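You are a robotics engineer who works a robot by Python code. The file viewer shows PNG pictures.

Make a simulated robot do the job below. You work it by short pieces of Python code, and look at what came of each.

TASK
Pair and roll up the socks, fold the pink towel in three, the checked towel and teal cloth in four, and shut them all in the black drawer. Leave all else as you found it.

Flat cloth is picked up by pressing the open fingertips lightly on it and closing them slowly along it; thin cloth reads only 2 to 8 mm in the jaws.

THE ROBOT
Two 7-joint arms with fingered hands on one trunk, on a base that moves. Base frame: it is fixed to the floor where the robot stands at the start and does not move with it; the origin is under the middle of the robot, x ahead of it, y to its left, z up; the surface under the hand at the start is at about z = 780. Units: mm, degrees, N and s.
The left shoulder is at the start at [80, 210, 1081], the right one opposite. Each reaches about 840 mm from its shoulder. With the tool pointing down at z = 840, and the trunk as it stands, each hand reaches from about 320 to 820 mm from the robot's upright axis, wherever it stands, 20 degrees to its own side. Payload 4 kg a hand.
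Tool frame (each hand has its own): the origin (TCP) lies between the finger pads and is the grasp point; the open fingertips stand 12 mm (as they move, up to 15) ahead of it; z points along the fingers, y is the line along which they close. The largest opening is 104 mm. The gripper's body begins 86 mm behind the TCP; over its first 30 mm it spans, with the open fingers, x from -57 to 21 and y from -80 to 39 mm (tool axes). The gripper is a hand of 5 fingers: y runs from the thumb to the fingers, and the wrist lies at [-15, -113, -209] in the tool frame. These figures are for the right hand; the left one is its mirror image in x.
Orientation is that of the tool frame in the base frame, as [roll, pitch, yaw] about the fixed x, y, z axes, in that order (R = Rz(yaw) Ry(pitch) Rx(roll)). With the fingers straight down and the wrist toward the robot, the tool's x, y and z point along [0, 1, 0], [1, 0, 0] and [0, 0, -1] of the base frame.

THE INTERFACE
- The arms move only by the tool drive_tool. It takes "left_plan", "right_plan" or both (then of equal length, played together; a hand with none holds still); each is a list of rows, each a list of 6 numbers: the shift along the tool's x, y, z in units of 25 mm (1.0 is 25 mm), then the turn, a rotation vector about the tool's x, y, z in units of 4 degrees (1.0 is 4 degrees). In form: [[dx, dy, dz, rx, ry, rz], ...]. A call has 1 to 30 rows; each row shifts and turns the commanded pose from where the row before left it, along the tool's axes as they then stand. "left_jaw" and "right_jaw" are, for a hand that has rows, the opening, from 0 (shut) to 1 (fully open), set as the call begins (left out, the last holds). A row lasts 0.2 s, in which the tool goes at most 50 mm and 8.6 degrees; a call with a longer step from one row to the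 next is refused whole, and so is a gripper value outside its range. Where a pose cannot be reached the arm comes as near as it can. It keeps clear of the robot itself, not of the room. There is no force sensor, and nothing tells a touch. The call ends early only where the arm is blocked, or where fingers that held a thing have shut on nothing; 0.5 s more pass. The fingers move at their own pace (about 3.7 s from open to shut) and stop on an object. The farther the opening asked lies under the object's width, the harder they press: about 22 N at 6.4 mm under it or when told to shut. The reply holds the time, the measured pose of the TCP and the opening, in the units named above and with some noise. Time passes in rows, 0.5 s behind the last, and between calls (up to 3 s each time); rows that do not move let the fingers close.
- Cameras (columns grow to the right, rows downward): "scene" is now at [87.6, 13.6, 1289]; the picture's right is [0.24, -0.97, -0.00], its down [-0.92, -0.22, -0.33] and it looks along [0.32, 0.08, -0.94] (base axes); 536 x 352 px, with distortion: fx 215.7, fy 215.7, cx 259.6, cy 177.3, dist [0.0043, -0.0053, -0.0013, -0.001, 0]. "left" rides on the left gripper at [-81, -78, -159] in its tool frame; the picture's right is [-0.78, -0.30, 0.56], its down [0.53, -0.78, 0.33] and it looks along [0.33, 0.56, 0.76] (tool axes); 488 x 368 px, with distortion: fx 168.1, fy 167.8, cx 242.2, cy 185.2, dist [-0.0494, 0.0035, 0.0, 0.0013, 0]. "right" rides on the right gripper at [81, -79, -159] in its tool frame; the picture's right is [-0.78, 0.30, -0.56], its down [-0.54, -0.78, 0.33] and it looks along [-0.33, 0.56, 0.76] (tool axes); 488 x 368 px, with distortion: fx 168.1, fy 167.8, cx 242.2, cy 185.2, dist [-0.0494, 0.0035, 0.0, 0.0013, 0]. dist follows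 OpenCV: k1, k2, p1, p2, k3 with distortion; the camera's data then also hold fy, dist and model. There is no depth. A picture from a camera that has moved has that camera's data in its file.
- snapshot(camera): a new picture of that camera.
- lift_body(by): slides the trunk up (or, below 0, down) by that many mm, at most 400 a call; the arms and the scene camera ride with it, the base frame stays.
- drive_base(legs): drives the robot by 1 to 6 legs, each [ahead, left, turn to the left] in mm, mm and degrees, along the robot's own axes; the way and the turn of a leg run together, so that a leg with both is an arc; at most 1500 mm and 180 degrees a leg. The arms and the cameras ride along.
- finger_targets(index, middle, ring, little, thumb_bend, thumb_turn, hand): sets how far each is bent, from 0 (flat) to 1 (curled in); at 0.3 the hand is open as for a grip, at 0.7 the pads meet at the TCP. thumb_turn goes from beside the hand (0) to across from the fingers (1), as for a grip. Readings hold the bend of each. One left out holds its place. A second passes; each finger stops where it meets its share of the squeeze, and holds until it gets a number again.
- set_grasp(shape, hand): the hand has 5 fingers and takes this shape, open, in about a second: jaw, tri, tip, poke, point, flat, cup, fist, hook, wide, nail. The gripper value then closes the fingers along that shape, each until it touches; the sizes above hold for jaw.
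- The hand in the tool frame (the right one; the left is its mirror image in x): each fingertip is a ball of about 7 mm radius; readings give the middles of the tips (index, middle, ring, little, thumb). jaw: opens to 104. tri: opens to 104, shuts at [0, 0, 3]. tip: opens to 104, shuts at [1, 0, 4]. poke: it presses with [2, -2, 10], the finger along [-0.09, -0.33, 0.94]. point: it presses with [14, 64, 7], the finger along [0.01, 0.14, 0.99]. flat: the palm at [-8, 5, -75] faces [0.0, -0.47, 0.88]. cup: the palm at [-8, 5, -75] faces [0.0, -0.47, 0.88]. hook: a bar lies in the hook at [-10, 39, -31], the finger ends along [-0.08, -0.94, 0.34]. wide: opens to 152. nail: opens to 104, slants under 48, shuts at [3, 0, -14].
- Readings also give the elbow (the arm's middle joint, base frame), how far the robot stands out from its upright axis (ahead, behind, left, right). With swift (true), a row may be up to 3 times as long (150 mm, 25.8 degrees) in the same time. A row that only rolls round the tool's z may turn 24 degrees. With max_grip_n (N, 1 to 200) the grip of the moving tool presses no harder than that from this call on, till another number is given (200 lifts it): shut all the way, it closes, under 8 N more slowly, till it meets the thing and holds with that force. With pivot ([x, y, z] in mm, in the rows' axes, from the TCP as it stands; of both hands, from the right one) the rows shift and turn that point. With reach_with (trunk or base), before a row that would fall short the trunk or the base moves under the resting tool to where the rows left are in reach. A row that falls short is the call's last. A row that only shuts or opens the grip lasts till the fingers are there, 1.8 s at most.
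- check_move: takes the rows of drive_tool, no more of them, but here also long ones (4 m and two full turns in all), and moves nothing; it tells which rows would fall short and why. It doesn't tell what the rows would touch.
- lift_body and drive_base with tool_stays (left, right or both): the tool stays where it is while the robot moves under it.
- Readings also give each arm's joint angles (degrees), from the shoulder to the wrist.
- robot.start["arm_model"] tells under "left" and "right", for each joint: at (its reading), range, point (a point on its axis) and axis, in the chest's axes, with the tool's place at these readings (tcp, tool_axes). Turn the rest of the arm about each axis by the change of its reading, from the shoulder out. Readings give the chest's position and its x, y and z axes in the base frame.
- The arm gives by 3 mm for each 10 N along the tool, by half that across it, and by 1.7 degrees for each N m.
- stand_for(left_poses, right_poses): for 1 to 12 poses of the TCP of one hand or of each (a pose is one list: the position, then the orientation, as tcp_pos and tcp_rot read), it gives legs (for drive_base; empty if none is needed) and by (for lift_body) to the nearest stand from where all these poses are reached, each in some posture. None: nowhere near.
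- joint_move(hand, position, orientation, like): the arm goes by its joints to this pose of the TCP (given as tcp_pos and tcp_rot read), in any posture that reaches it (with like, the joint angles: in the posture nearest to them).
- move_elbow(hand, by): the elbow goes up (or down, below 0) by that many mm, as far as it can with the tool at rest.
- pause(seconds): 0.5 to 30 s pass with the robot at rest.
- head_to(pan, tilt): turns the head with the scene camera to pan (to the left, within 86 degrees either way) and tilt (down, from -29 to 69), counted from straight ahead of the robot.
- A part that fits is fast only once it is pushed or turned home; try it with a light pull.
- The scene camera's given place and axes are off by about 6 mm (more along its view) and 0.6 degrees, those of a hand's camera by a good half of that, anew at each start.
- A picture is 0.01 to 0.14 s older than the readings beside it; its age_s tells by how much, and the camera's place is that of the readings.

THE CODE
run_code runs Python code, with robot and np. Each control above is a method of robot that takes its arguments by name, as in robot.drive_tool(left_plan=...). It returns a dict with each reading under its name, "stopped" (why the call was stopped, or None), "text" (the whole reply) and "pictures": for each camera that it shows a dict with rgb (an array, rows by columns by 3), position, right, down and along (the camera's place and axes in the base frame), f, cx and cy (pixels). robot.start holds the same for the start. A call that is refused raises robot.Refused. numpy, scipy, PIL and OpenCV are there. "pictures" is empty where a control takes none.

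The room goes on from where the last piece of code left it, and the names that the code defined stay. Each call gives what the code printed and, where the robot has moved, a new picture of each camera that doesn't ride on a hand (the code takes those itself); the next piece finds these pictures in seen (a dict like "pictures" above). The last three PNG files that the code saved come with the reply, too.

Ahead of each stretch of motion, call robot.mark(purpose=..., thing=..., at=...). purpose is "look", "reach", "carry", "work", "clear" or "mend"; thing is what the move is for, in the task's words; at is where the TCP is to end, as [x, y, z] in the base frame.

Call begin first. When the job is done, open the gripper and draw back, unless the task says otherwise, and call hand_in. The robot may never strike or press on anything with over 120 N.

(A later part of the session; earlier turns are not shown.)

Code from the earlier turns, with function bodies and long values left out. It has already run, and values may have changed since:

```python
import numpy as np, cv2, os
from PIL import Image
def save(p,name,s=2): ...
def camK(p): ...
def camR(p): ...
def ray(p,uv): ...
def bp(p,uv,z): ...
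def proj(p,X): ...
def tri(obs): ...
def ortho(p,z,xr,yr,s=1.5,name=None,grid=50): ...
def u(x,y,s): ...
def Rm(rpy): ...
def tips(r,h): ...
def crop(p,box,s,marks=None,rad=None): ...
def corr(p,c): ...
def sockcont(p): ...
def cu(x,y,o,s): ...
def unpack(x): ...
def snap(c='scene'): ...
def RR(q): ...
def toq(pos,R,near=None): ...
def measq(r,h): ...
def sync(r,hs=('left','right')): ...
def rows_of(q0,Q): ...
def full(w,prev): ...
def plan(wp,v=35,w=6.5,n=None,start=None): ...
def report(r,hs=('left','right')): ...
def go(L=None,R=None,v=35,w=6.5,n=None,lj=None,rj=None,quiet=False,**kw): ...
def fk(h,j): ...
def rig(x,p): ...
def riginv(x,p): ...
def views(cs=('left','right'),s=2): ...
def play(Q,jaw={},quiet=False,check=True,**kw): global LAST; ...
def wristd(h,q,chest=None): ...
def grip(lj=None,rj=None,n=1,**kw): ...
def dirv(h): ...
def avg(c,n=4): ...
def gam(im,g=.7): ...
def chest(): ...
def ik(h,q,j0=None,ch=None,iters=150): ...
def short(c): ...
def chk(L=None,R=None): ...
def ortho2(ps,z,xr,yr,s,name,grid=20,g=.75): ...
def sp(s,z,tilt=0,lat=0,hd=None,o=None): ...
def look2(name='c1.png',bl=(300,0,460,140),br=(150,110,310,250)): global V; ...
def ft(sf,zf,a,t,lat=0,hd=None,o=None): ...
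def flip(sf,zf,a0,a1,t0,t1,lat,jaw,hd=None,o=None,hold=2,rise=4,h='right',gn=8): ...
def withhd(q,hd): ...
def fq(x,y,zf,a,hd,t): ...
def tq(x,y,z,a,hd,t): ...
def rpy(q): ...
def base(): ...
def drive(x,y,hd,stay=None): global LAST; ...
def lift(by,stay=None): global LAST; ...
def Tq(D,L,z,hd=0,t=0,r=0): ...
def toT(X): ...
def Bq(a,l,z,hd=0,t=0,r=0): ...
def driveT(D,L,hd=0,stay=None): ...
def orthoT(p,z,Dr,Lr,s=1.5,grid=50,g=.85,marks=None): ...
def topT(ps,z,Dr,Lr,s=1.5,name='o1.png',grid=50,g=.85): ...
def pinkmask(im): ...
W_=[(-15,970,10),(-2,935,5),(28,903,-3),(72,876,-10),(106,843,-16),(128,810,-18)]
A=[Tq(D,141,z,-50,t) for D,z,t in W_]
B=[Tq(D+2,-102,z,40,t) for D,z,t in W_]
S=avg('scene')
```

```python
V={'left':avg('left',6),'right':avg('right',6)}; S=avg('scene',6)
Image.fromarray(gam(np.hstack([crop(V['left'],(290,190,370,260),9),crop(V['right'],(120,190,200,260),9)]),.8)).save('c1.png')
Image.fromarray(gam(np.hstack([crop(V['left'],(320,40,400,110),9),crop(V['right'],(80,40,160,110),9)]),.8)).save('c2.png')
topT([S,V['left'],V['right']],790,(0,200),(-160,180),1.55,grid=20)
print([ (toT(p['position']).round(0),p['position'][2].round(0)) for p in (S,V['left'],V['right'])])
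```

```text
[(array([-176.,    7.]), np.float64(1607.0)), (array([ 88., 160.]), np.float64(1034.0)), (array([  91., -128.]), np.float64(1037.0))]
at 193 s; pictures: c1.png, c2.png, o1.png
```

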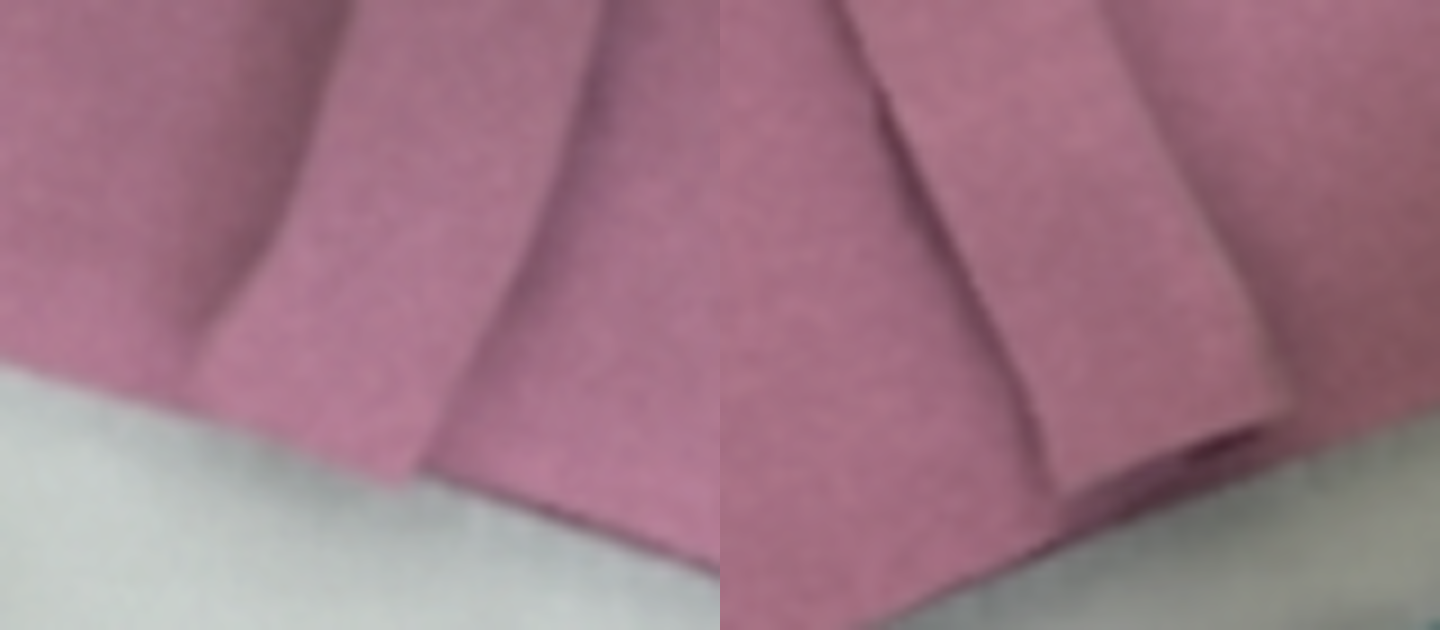

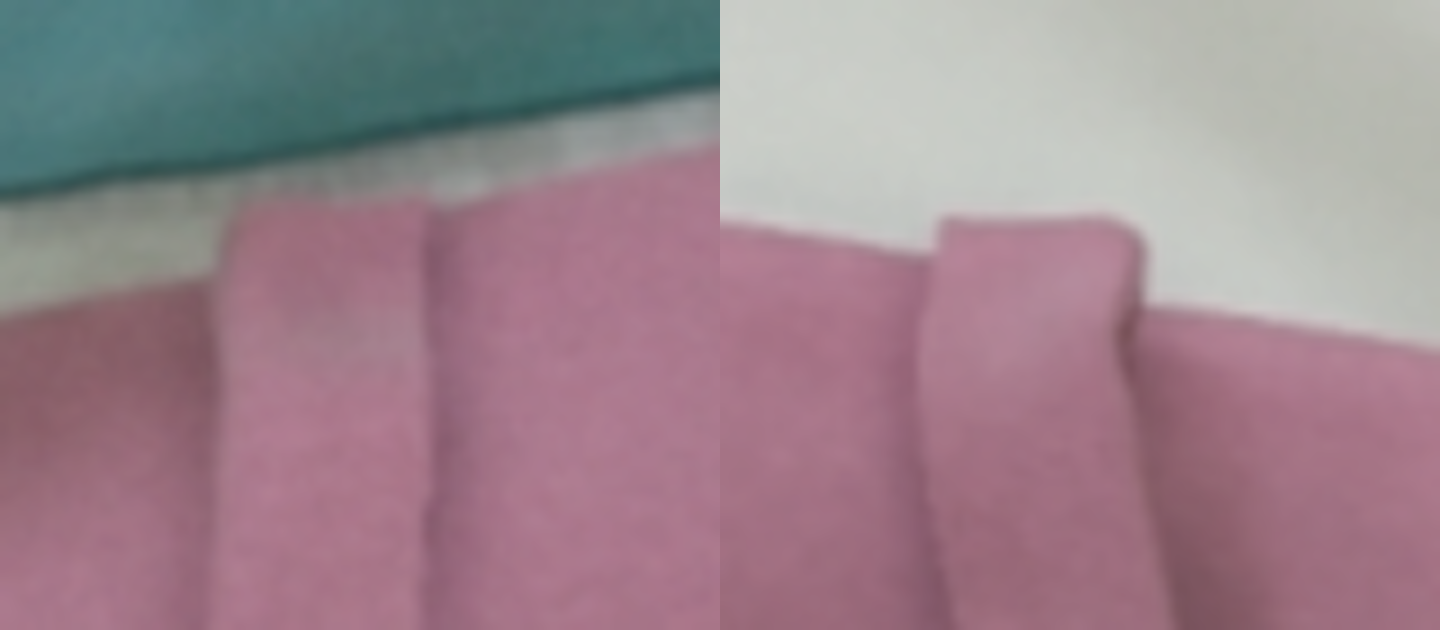

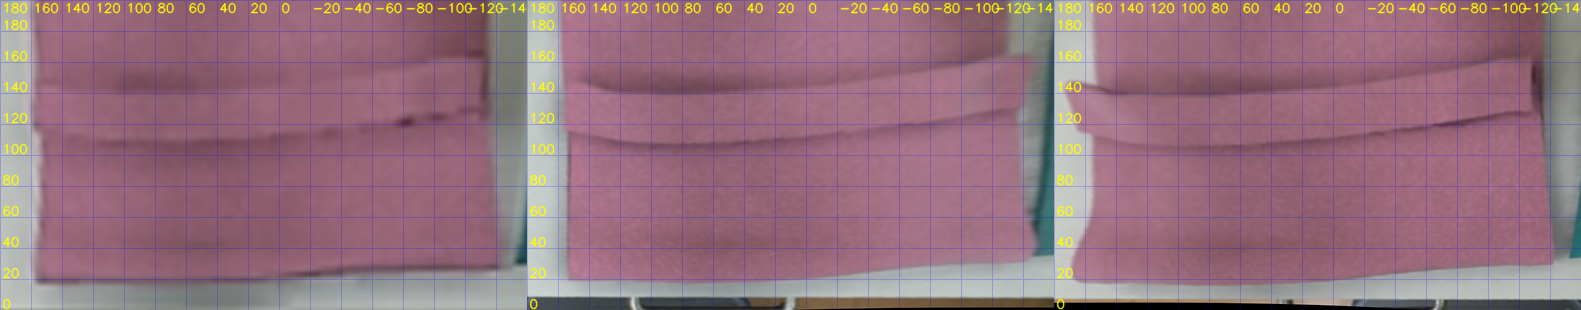

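```python
def triT(obs):
    X,e=tri(obs); return np.r_[toT(X),X[2]].round(1),np.round(e,1)
Lc,Rc=V['left'],V['right']
print('L hem tip',triT([(Lc,cu(408,488,(290,190),9)),(Rc,cu(940-720,218,(80,40),9))]))
print('L ridge',triT([(Lc,cu(195,390,(290,190),9)),(Rc,cu(1135-720,228,(80,40),9))]))
print('R hem tip',triT([(Lc,cu(432,200,(320,40),9)),(Rc,cu(1060-720,497,(120,190),9))]))
print('R ridge',triT([(Lc,cu(238,205,(320,40),9)),(Rc,cu(1290-720,408,(120,190),9))]))
print('far R corner',triT([(Lc,u(457,146,1.7)),(S,u(294,203.3,1))]))
print('L fold',triT([(Lc,u(756,471,1.7)),(Rc,u(860-829.6,81,1.7))]))
print('R fold',triT([(Lc,u(772,73,1.7)),(Rc,u(927-829.6,502,1.7))]))
```

```text
L hem tip (array([115. , 156.2, 797.2]), array([0.2, 0.2]))
L ridge (array([143. , 153.1, 805.2]), array([0.2, 0.2]))
R hem tip (array([ 128.2, -128.4,  797.9]), array([0.5, 0.6]))
R ridge (array([ 158.7, -127.6,  805.8]), array([0.1, 0.1]))
far R corner (array([ 320.4, -136.5,  784.2]), array([0.5, 0.3]))
L fold (array([ 23.5, 152.9, 802. ]), array([1.3, 1. ]))
R fold (array([  31.8, -141.8,  791.7]), array([0.2, 0.3]))
at 193 s; pictures: none, as the robot has not moved
```

```python
def fT(D,L,zf,a,hd,t):
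    q=Tq(D,L,0,hd,t); q[:3]=np.r_[q[:2],zf]-RR(q)@np.array([0,a,4.]); return q
robot.mark(purpose='mend',thing='pink towel, turn out the hem',at=Tq(170,-85,805)[:3].tolist())
pl=(145,98);pr=(157,-78)
A=[fT(*pl,835,26,-15,0),fT(*pl,796.5,26,-15,0)];B=[fT(*pr,835,26,15,0),fT(*pr,796.5,26,15,0)]
if chk(L=A+[fT(*pl,799,8,-15,-40)],R=B+[fT(*pr,799,8,15,-40)]):
    r=go(L=A,R=B,v=[22,10],lj=.37,rj=.37)
    look2(bl=(190,150,350,290),br=(140,150,300,290))
```

```text
['every row is in reach']
left t 195.7 q [397.6, 117.7, 799.7, -7.5, -0.0, -0.0] err [0.4, -1.8, -0.8, -0.0, -0.0, -0.0] w 38.9 elb [-6.0, 178.0, 1078.0]
right t 195.7 q [434.3, -66.9, 800.0, 22.6, -0.2, 0.0] err [0.5, -0.1, -0.5, 0.1, -0.2, 0.0] w 36.6 elb [68.0, -248.0, 1074.0]
at 196 s; pictures: scene, c1.png
```

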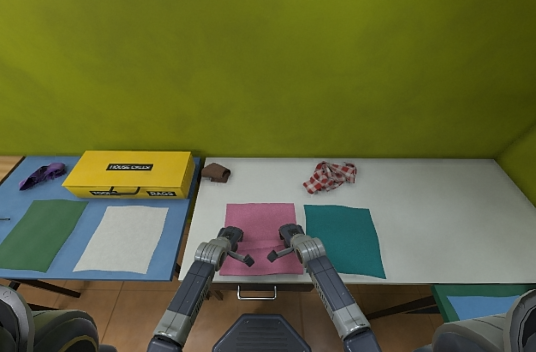

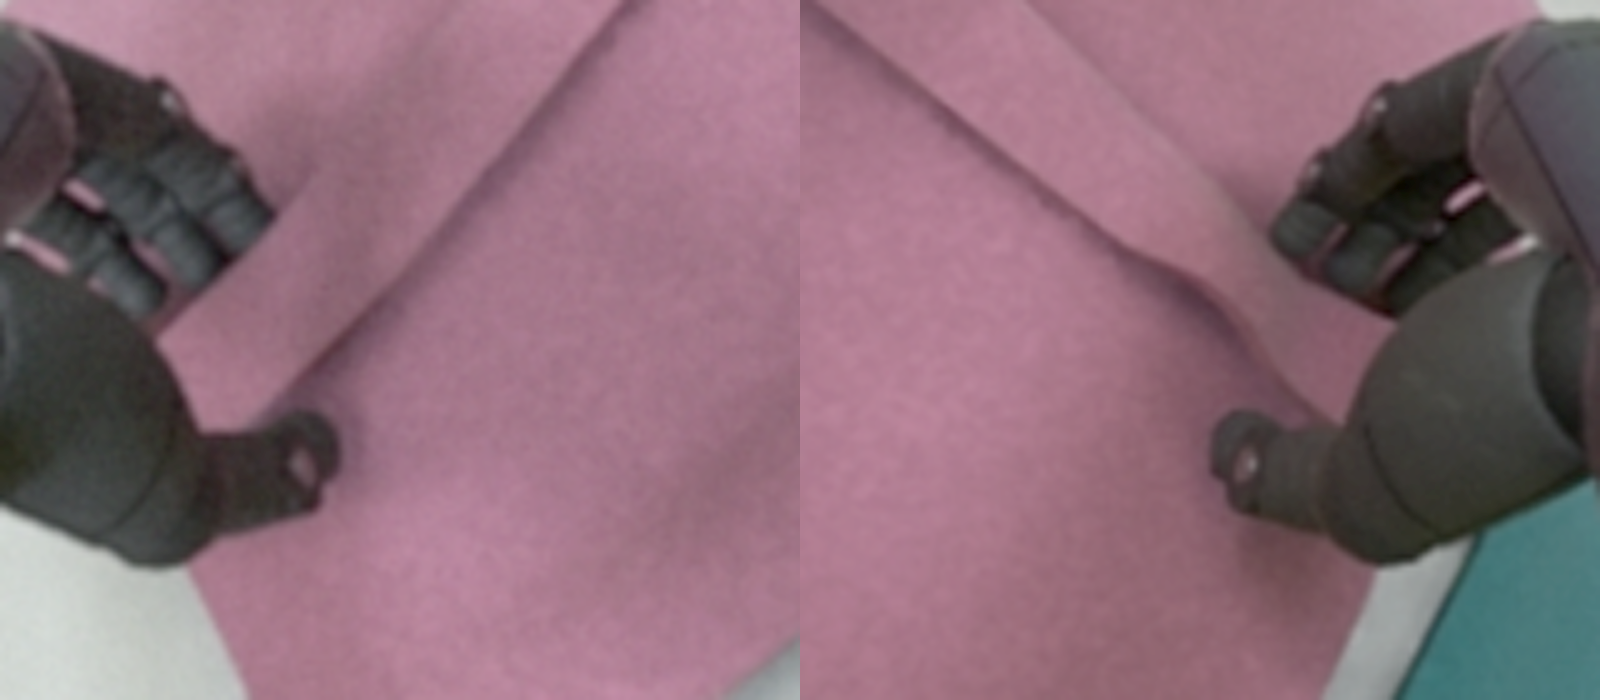

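```python
seq=[(24,-1),(21,-6),(19,-14),(19,-22)]
r=play({'left':np.array([fT(*pl,796.5,a,-15,t) for a,t in seq]),'right':np.array([fT(*pr,796.5,a,15,t) for a,t in seq])},{'left':.23,'right':.23})
look2(bl=(190,150,350,290),br=(140,150,300,290))
```

```text
left t 197.6 q [408.3, 117.2, 806.4, -7.3, -22.2, 0.2] err [1.3, -1.0, -0.9, 0.2, -0.2, 0.2] w 15.8 elb [89.0, 194.0, 1073.0]
right t 197.6 q [443.4, -63.5, 806.5, 22.5, -21.8, 0.1] err [0.5, -0.5, -0.8, 0.0, 0.2, 0.1] w 14.2 elb [155.0, -224.0, 1074.0]
at 198 s; pictures: scene, c1.png
```

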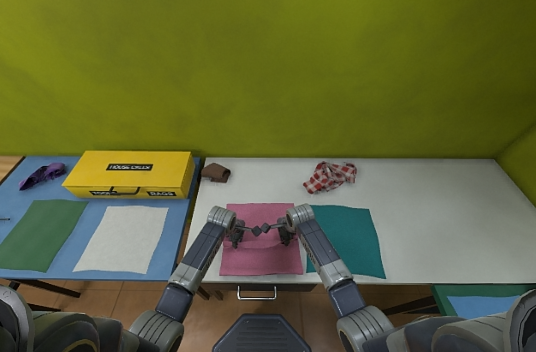

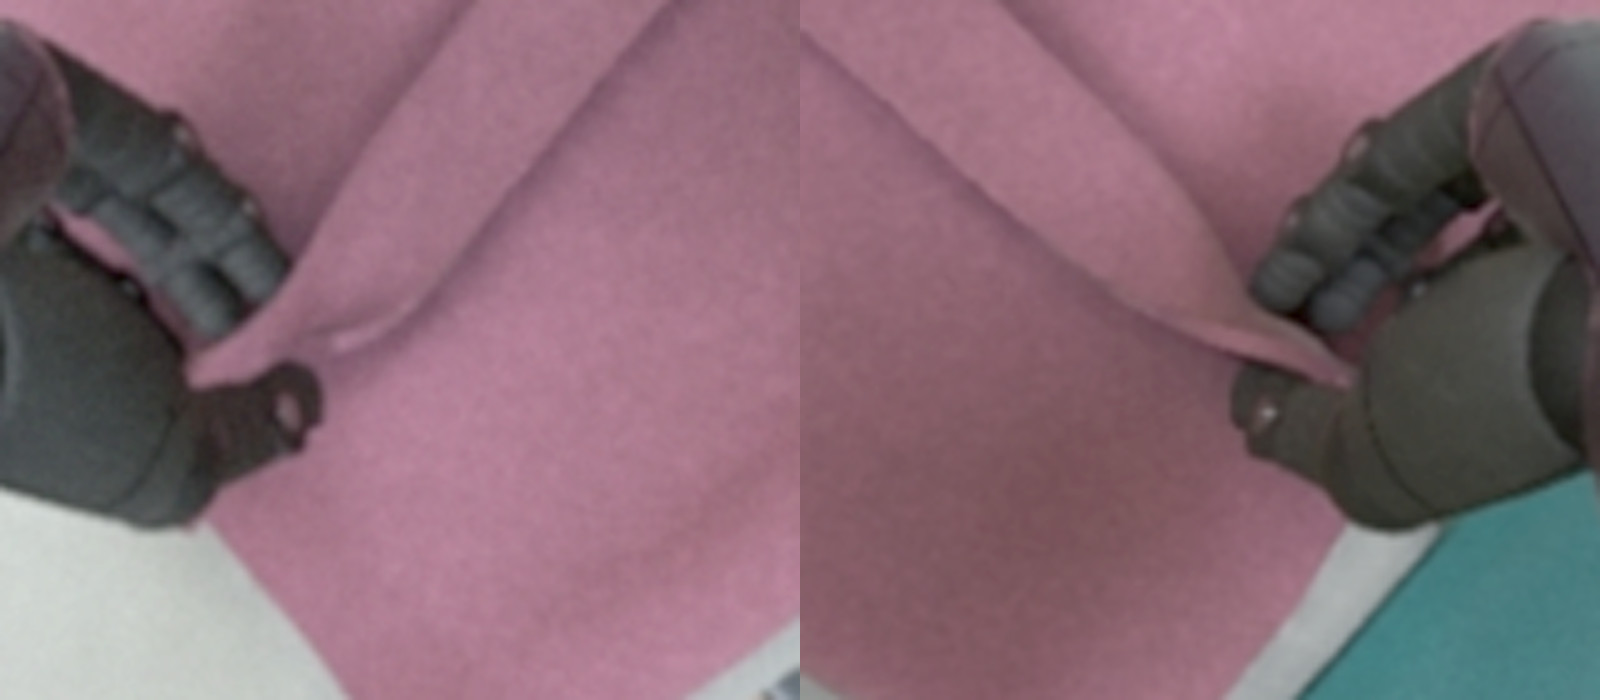

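```python
r=go(L=fT(pl[0]-2,pl[1],799,8,-15,-20),R=fT(pr[0]-2,pr[1],799,8,15,-20),n=3,lj=0,rj=0,max_grip_n=8,quiet=True)
r=grip(0,0); print(r['left_fingertips'],r['right_fingertips'])
r=go(L=Tq(140,105,840,-15,-15),R=Tq(150,-85,840,15,-15),v=9)
V=views(s=1.7)
```

```text
left t 200.1 q [415.2, 114.9, 804.8, -7.5, -20.0, -0.3] err [0.3, -1.7, -0.7, -0.0, 0.0, -0.3] w 8.2 elb [87.0, 194.0, 1072.0]
right t 200.1 q [450.7, -59.9, 804.9, 22.5, -20.0, 0.0] err [0.5, -0.4, -0.6, 0.0, -0.0, 0.0] w 8.2 elb [156.0, -224.0, 1074.0]
[[-5.8, 9.1, 2.6], [11.4, 9.4, 3.0], [27.6, 5.1, 0.4], [42.4, 6.1, -11.8], [-1.2, -9.3, 2.1]] [[6.2, 7.5, 2.6], [-10.5, 8.8, 2.9], [-27.2, 5.9, 1.4], [-43.5, 7.2, -13.0], [1.0, -7.8, 0.6]]
left t 201.5 q [417.8, 121.1, 839.6, -7.4, -15.0, 0.1] err [0.7, -1.3, -0.4, 0.1, 0.0, 0.1] w 8.2 elb [66.0, 191.0, 1071.0]
right t 201.5 q [451.9, -65.5, 839.4, 22.4, -14.8, -0.2] err [0.1, -0.8, -0.6, -0.1, 0.2, -0.2] w 8.2 elb [133.0, -231.0, 1071.1]
at 201 s; pictures: scene, hands.png
```

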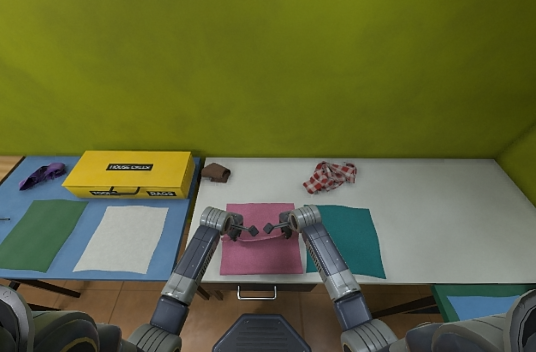

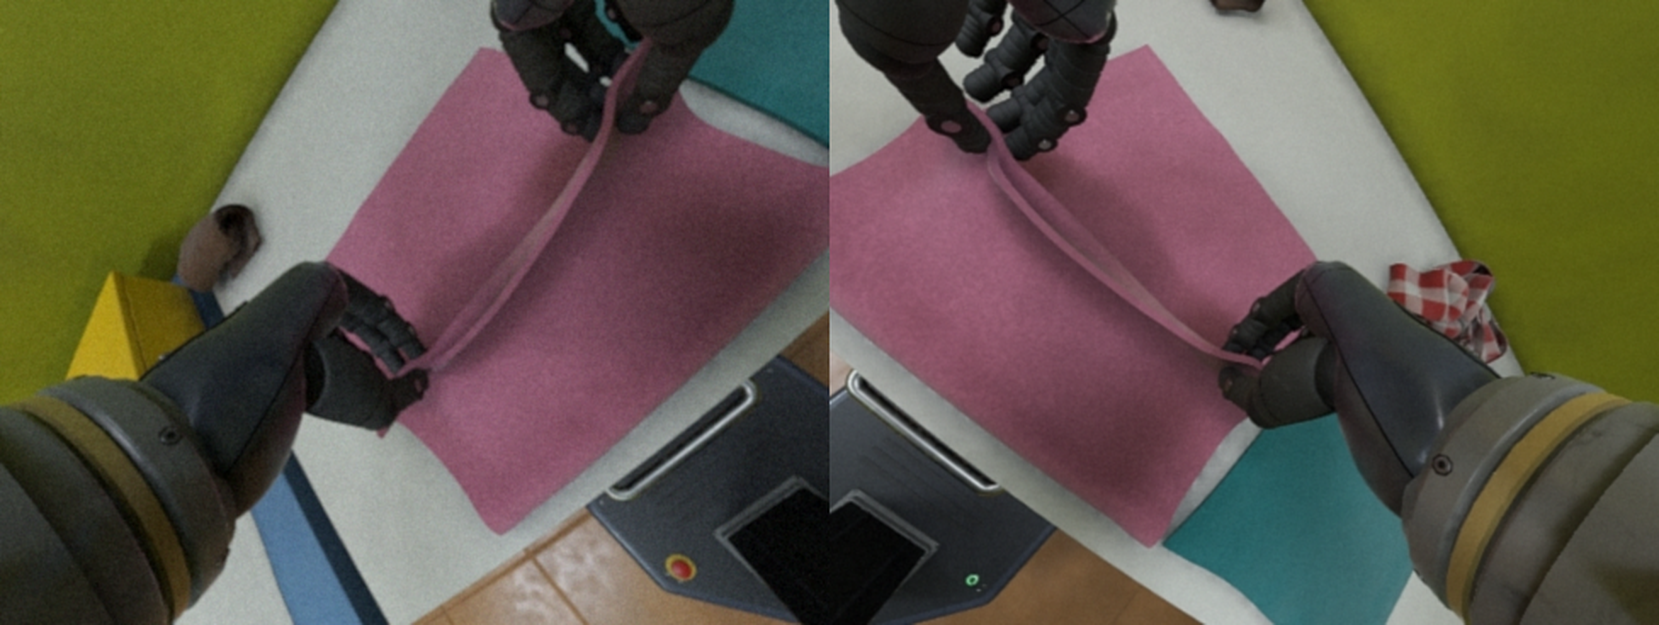

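```python
A=[Tq(150,108,825,-12,-30,-9),Tq(158,109,809,-10,-40,-15)];B=[Tq(158,-88,825,12,-30,9),Tq(166,-89,809,10,-40,15)]
if chk(L=A,R=B):
    r=go(L=A,R=B,v=9,w=5)
    V=views(s=1.7)
```

```text
['every row is in reach']
left t 203.4 q [434.7, 126.6, 809.3, -2.3, -40.0, -15.0] err [0.3, -2.1, 0.3, 0.2, -0.0, 0.0] w 6.6 elb [182.0, 209.0, 1099.0]
right t 203.4 q [468.1, -66.6, 808.7, 17.4, -40.0, 15.0] err [-0.1, -0.0, -0.3, -0.1, -0.0, -0.0] w 8.2 elb [244.0, -204.0, 1103.0]
at 203 s; pictures: scene, hands.png
```

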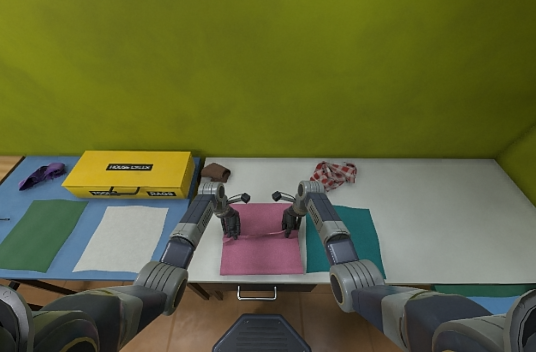

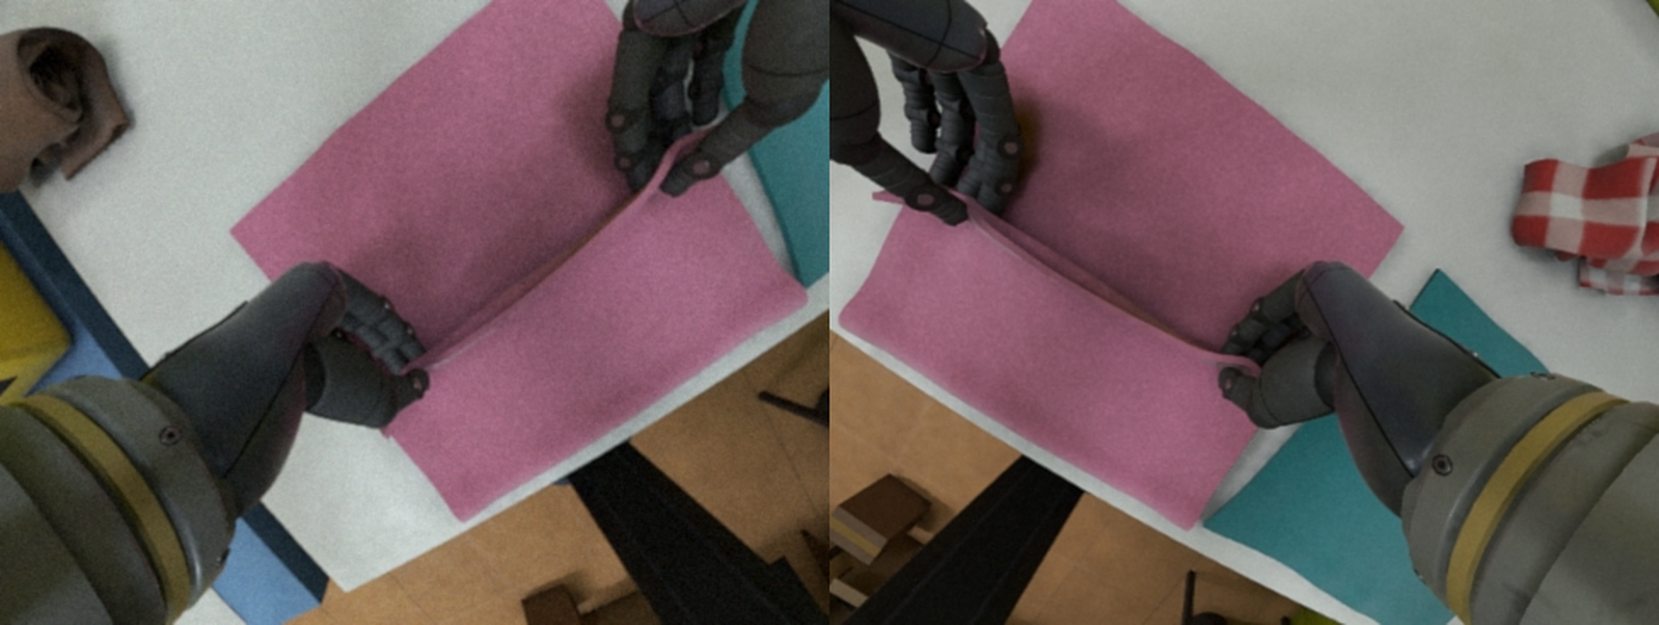

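```python
r=go(L=Tq(172,111,807,-10,-34,-12),R=Tq(180,-91,807,10,-34,12),n=3,lj=.2,rj=.2,quiet=True)
A=[Tq(195,125,803,-15,-15,-5),Tq(222,138,803,-20,-5,0),Tq(262,140,850,-45,0,0)];B=[Tq(203,-103,803,15,-15,5),Tq(230,-114,803,20,-5,0),Tq(266,-116,850,45,0,0)]
r=go(L=A,R=B,v=[10,10,20])
V=views(s=1.7); S=avg('scene'); topT([S],786,(-20,450),(-220,310),1.7)
```

```text
left t 207.1 q [534.3, 171.4, 849.0, -37.7, 0.1, -0.1] err [0.8, -1.6, -1.0, -0.2, 0.1, -0.1] w 22.1 elb [152.0, 230.0, 1090.0]
right t 207.1 q [571.2, -81.0, 849.3, 52.8, -0.0, 0.2] err [0.3, -0.7, -0.7, 0.3, -0.0, 0.2] w 18.8 elb [217.0, -234.0, 1090.0]
at 207 s; pictures: scene, hands.png, o1.png
```

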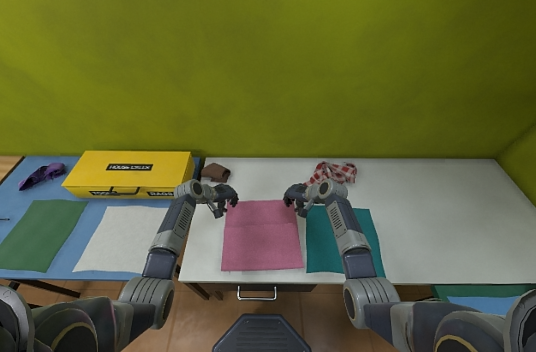

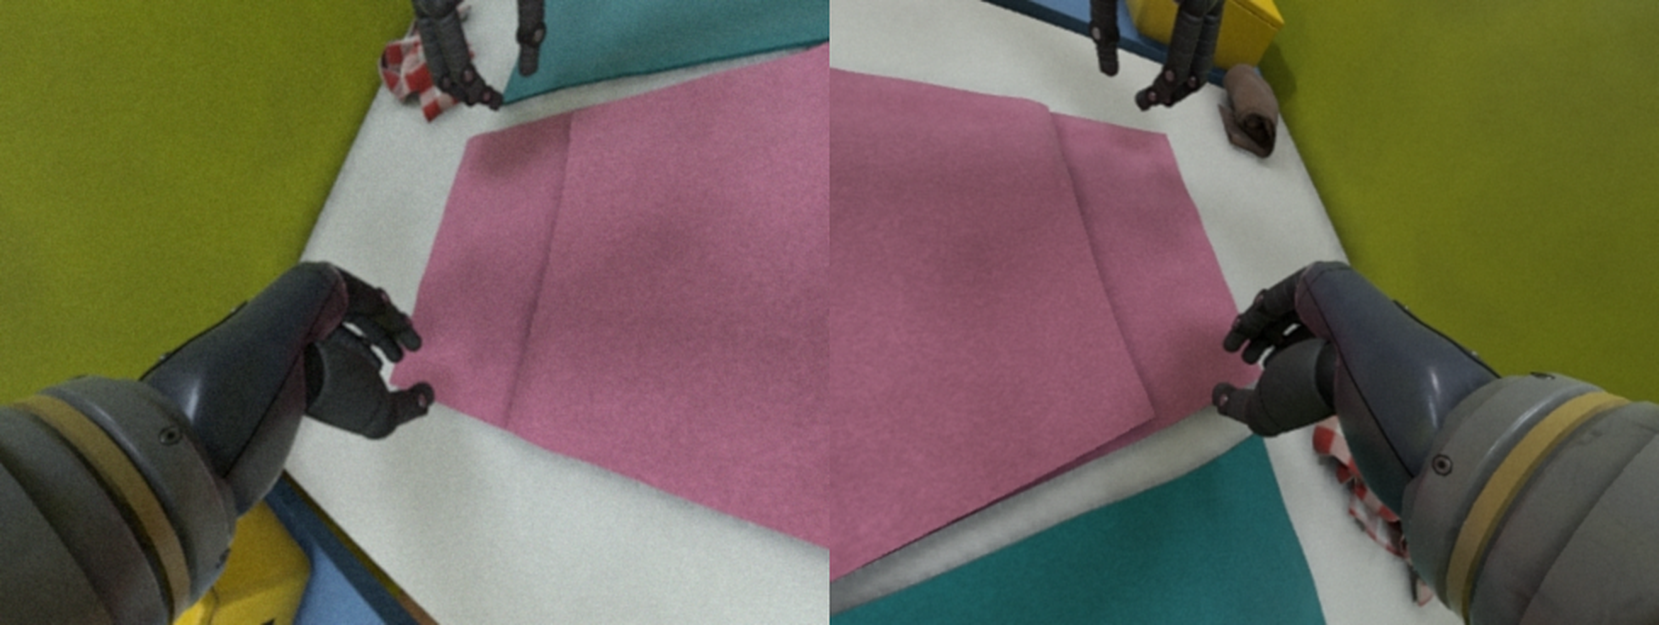

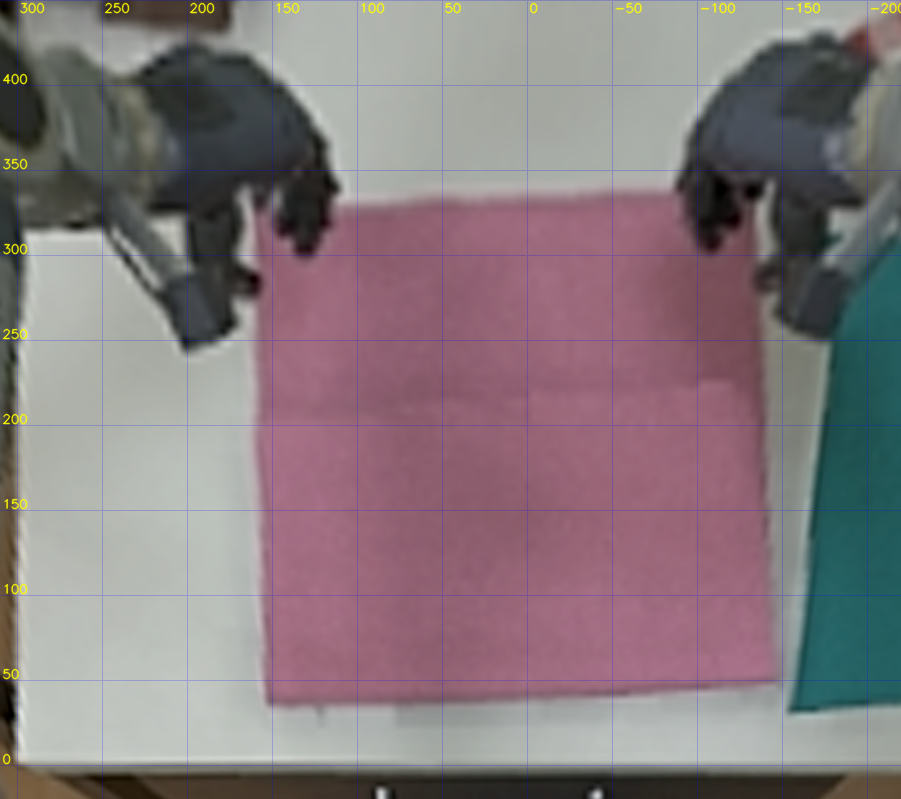

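```python
robot.mark(purpose='mend',thing='pink towel, even out the first third',at=Tq(72,-12,796)[:3].tolist())
A=[Tq(280,60,840,-52,0),Tq(285,15,815,-55,1),Tq(285,15,791.5,-55,1)]
B=[Tq(150,-70,855,48,0),Tq(112,-12,822,45,1),Tq(112,-12,796,45,1)]
if chk(L=A,R=B+[Tq(72,-12,796,45,1)]):
    r=go(L=A,R=B,v=[28,20,10])
    r=go(R=Tq(73,-13,796,45,1),v=7)
    V=views(s=1.7); S=avg('scene'); topT([S],786,(-20,450),(-220,310),1.7)
```

```text
Traceback (most recent call last):
  File "code57", line 5, in <module>
    if chk(L=A,R=B+[Tq(72,-12,796,45,1)]):
       ~~~^^^^^^^^^^^^^^^^^^^^^^^^^^^^^^^
  File "code16", line 20, in chk
    r=robot.check_move(**a); print(short(r)); return 'fall short' not in r['text']
Refused: give rows for one hand, or as many for the one as for the other
at 207 s; pictures: none, as the robot has not moved
```

```python
if chk(L=A+[A[-1]],R=B+[Tq(72,-12,796,45,1)]):
    r=go(L=A,R=B,v=[28,20,10])
    r=go(R=Tq(73,-13,796,45,1),v=7)
    V=views(s=1.7); S=avg('scene'); topT([S],786,(-20,450),(-220,310),1.7)
```

```text
['every row is in reach']
left t 209.8 q [573.6, 50.1, 793.9, -47.3, 1.1, 0.5] err [1.0, -2.0, 2.4, 0.2, 0.1, 0.5] w 22.4 elb [234.0, 190.0, 1128.0]
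right t 209.8 q [404.5, 1.9, 797.8, 52.7, 1.0, -0.1] err [-0.1, -0.8, 1.8, 0.2, -0.0, -0.1] w 18.8 elb [89.0, -244.0, 1072.0]
right t 211.5 q [368.0, -3.8, 797.1, 52.6, 1.1, -0.2] err [1.9, -0.4, 1.1, 0.1, 0.1, -0.2] w 16.5 elb [53.0, -250.0, 1077.0]
at 211 s; pictures: scene, hands.png, o1.png
```

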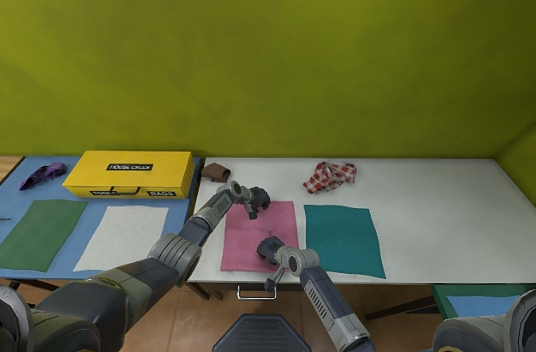

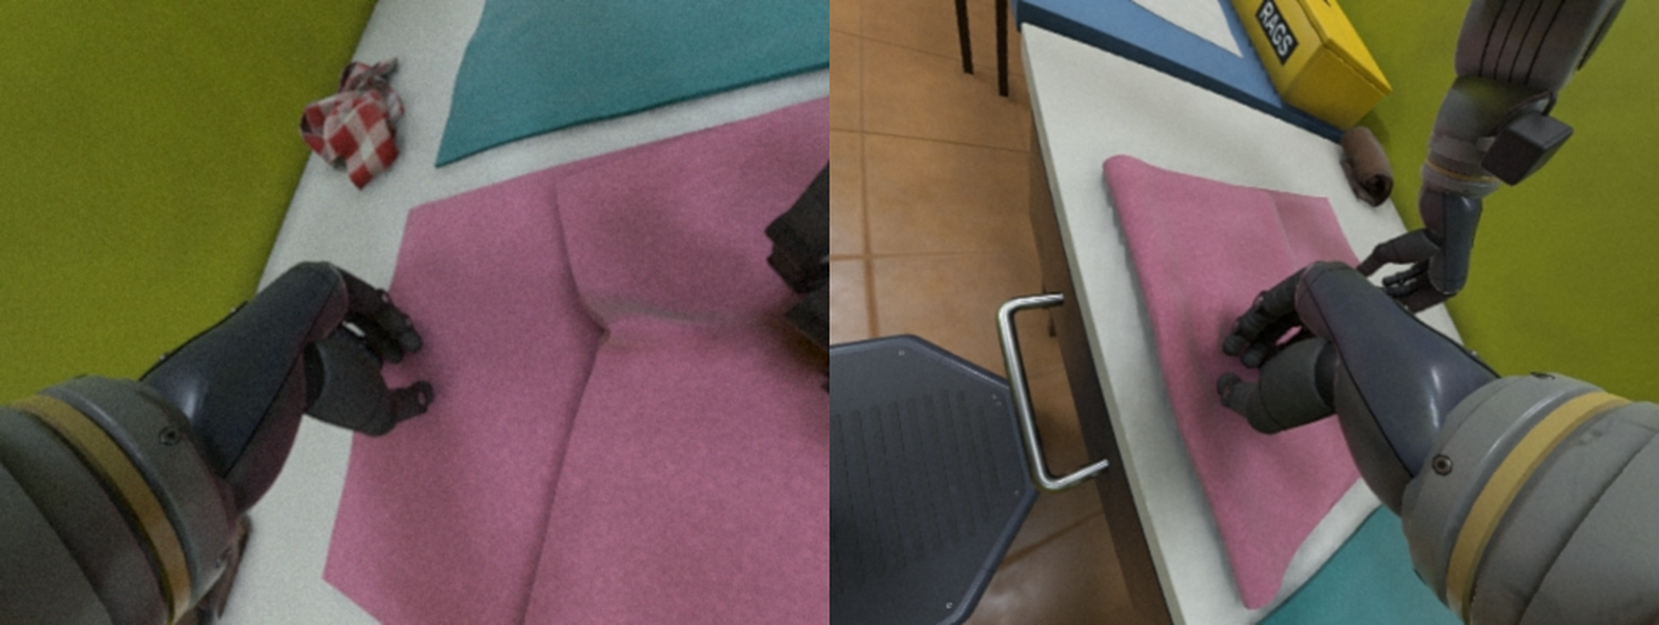

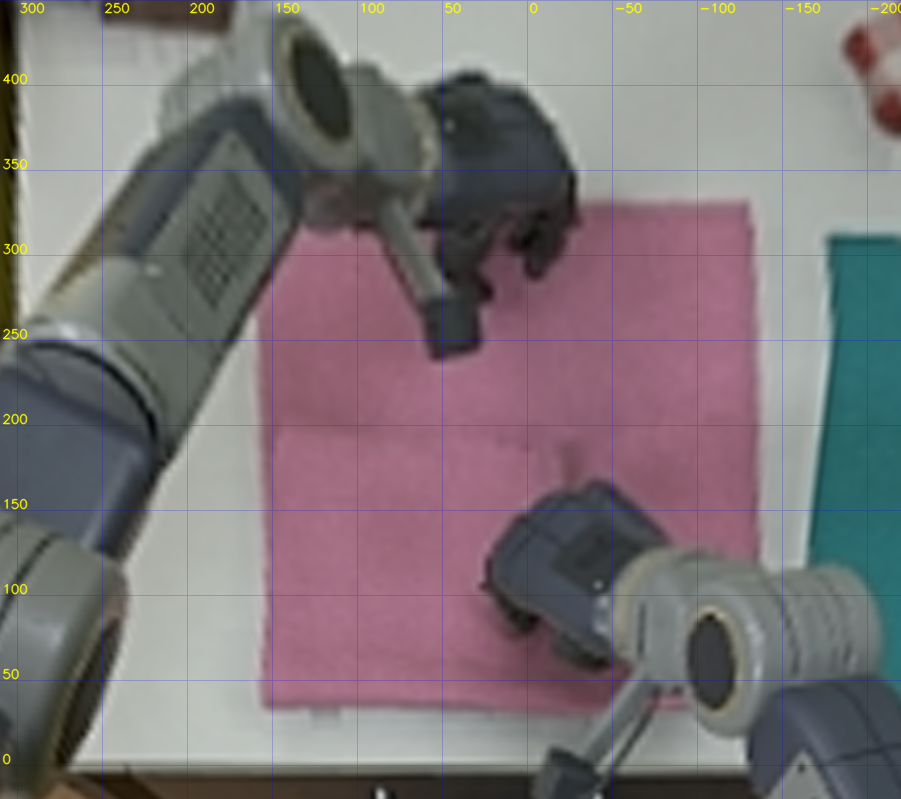

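```python
A=[Tq(270,30,825,-50,0),Tq(190,118,830,-10,-1),Tq(182,120,792.5,-8,-1)]
B=[Tq(85,-20,825,42,0),Tq(178,-98,830,10,-1),Tq(186,-100,792.5,8,-1)]
if chk(L=A,R=B):
    r=go(L=A,R=B,v=[15,25,12],lj=.7,rj=.7)
    r=go(L=Tq(166,122,792.5,-8,-1),R=Tq(170,-102,792.5,8,-1),n=6,lj=1,rj=1)
    V=views(s=1.7); S=avg('scene'); topT([S],786,(-20,450),(-220,310),1.7)
```

```text
['every row is in reach']
left t 214.6 q [457.7, 141.6, 795.3, -0.6, -0.9, 0.0] err [0.9, -1.1, 2.8, -0.1, 0.1, 0.0] w 73.9 elb [55.0, 189.0, 1071.0]
right t 214.6 q [490.3, -75.2, 795.2, 15.8, -0.9, 0.1] err [0.8, -0.3, 2.7, 0.3, 0.1, 0.1] w 71.3 elb [120.0, -238.0, 1071.0]
left t 216.3 q [441.5, 141.4, 794.4, -0.7, -0.9, -0.0] err [0.8, -1.2, 1.9, -0.2, 0.1, -0.0] w 96.0 elb [39.0, 186.0, 1071.0]
right t 216.3 q [475.2, -79.4, 794.6, 15.4, -0.7, 0.0] err [1.3, -0.5, 2.1, -0.1, 0.3, 0.0] w 94.4 elb [102.0, -240.0, 1071.0]
at 219 s; pictures: scene, hands.png, o1.png
```

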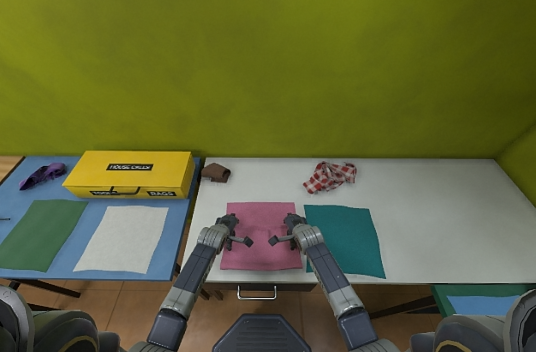

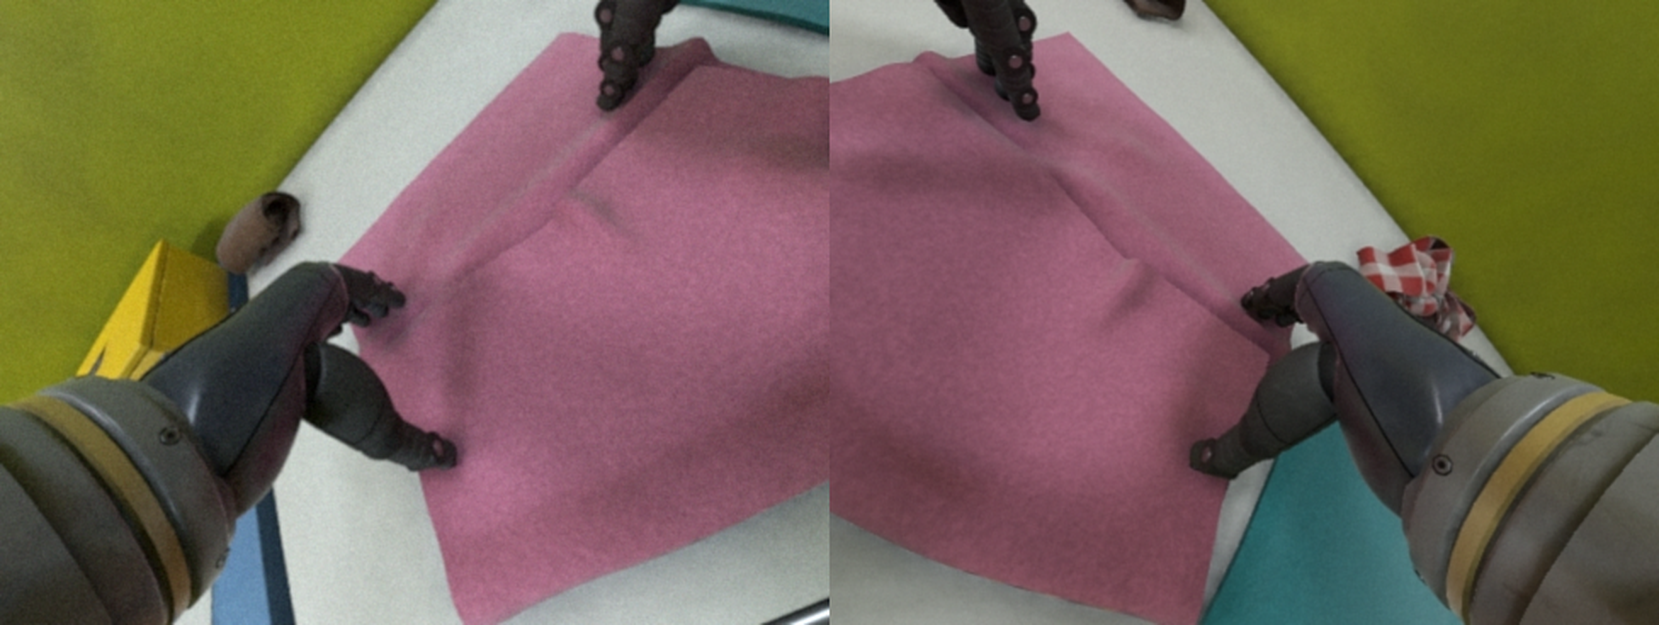

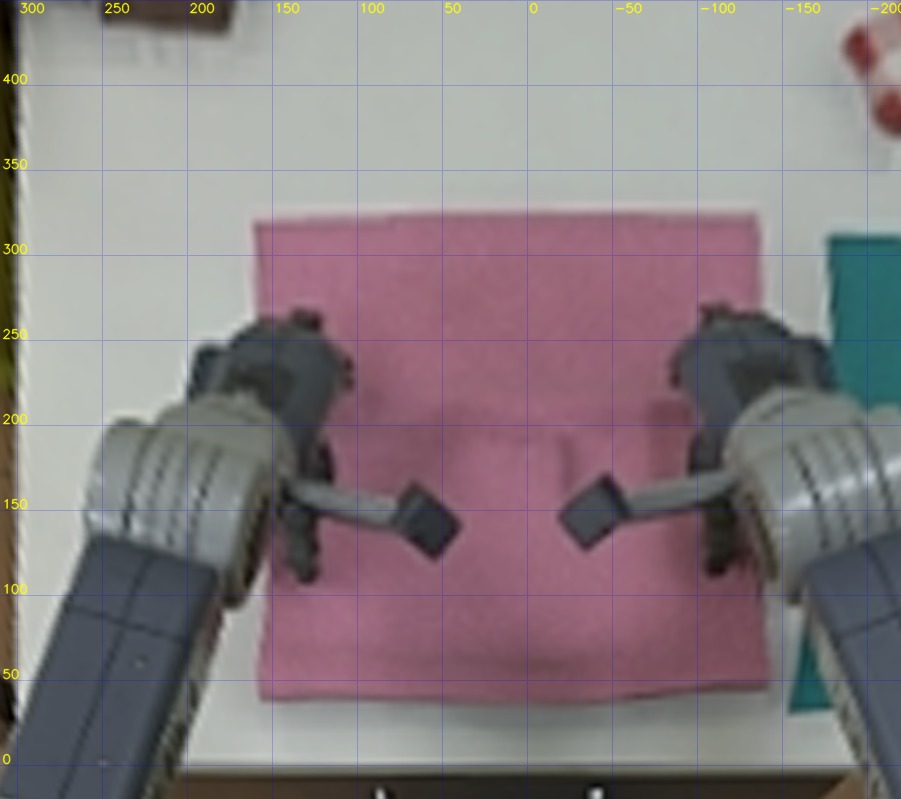

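```python
r=go(L=[Tq(168,122,820,-10,0),Tq(270,135,870,-55,0)],R=[Tq(172,-102,820,10,0),Tq(270,-110,870,55,0)],v=[14,28],lj=.5,rj=.5)
V=views(s=1.7); S=avg('scene'); topT([S],786,(-20,450),(-220,310),1.7)
```

```text
left t 224.9 q [542.7, 168.5, 868.0, -47.3, 0.2, -0.1] err [0.6, -0.6, -2.0, 0.2, 0.2, -0.1] w 51.8 elb [175.0, 231.0, 1099.0]
right t 224.9 q [575.0, -74.4, 870.2, 62.4, -0.0, 0.0] err [1.0, -0.6, 0.2, -0.1, -0.0, 0.0] w 51.5 elb [238.0, -242.9, 1099.0]
at 225 s; pictures: scene, hands.png, o1.png
```

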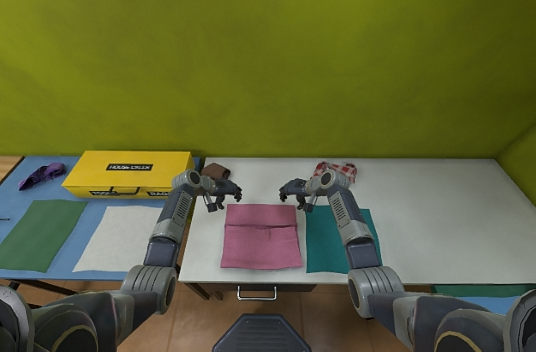

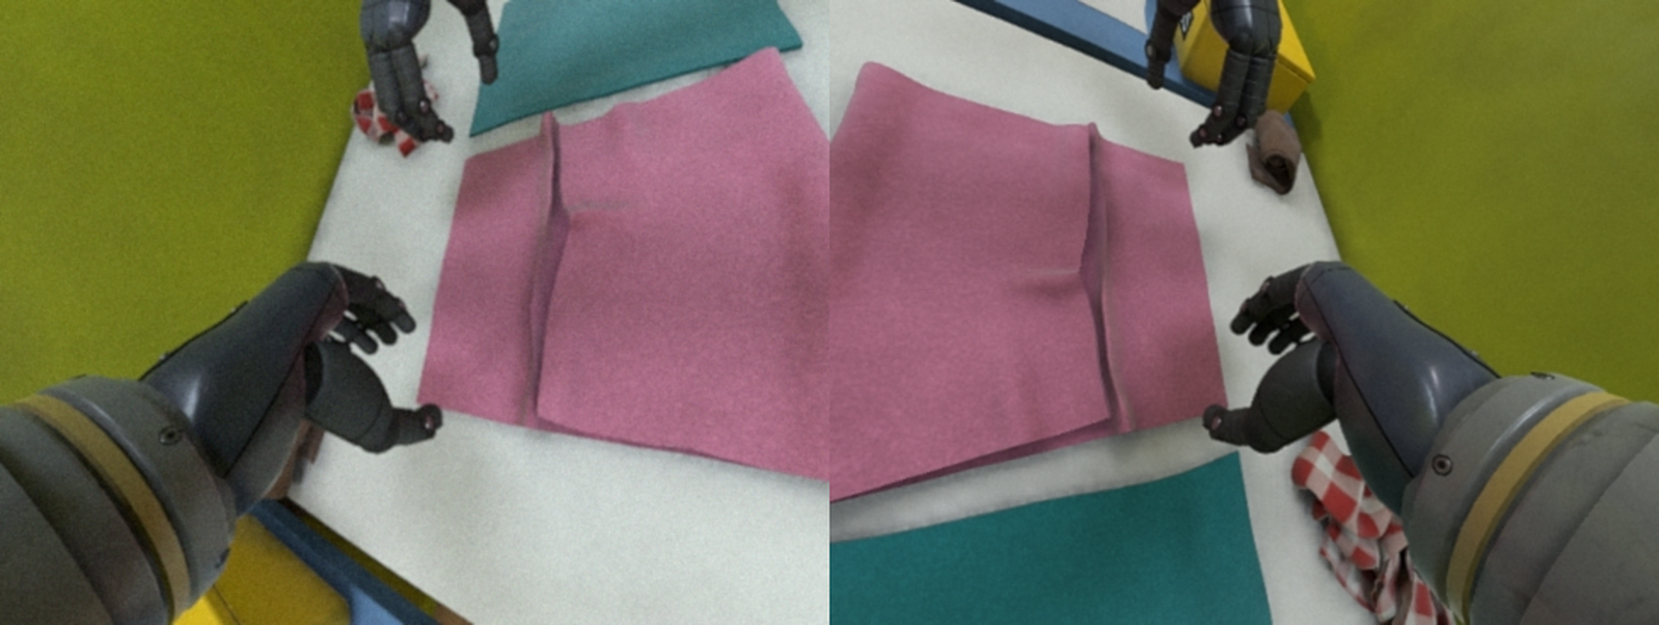

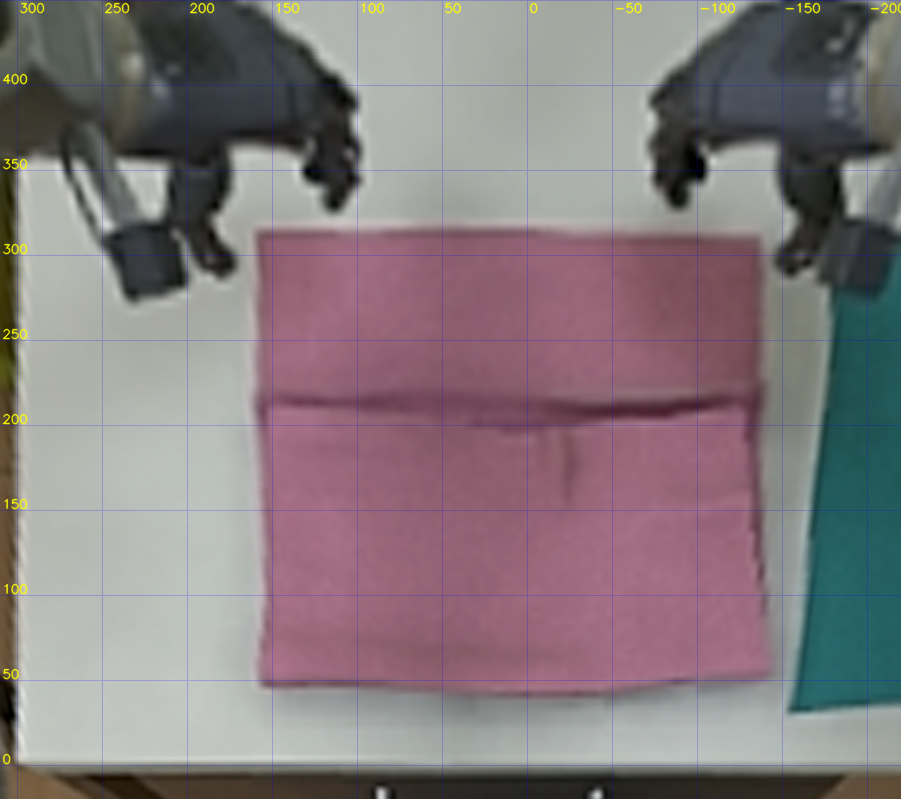

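```python
robot.mark(purpose='mend',thing='pink towel, re-lay it by its far corners',at=Tq(292,-80,792)[:3].tolist())
r=lift(-160,'both')
A=[Tq(293,123,825,-86,1),Tq(295,122,790.5,-90,1)];B=[Tq(290,-102,825,86,1.5),Tq(292,-101,790.5,90,1.5)]
A2=[Tq(295,101,790.5,-90,1),Tq(300,101,1270,-90,0,60),Tq(0,101,960,-90,0,20),Tq(145,101,800,-90,0,0)]
B2=[Tq(292,-80,790.5,90,1),Tq(300,-80,1270,90,0,-60),Tq(0,-80,960,90,0,-20),Tq(145,-80,800,90,0,0)]
chk(L=A+A2,R=B+B2)
```

```text
chest z 1212.2
left t 227.7 q [543.0, 168.2, 869.6, -47.3, 0.2, -0.0] err [0.0, 0.0, 0.0, 0.0, 0.0, 0.0] w 51.8 elb [201.0, 245.0, 955.0]
right t 227.7 q [574.2, -74.5, 870.5, 62.3, -0.0, 0.0] err [0.0, 0.0, 0.0, 0.0, 0.0, 0.0] w 51.5 elb [268.0, -251.0, 955.0]
['every row is in reach']
at 228 s; pictures: scene
```

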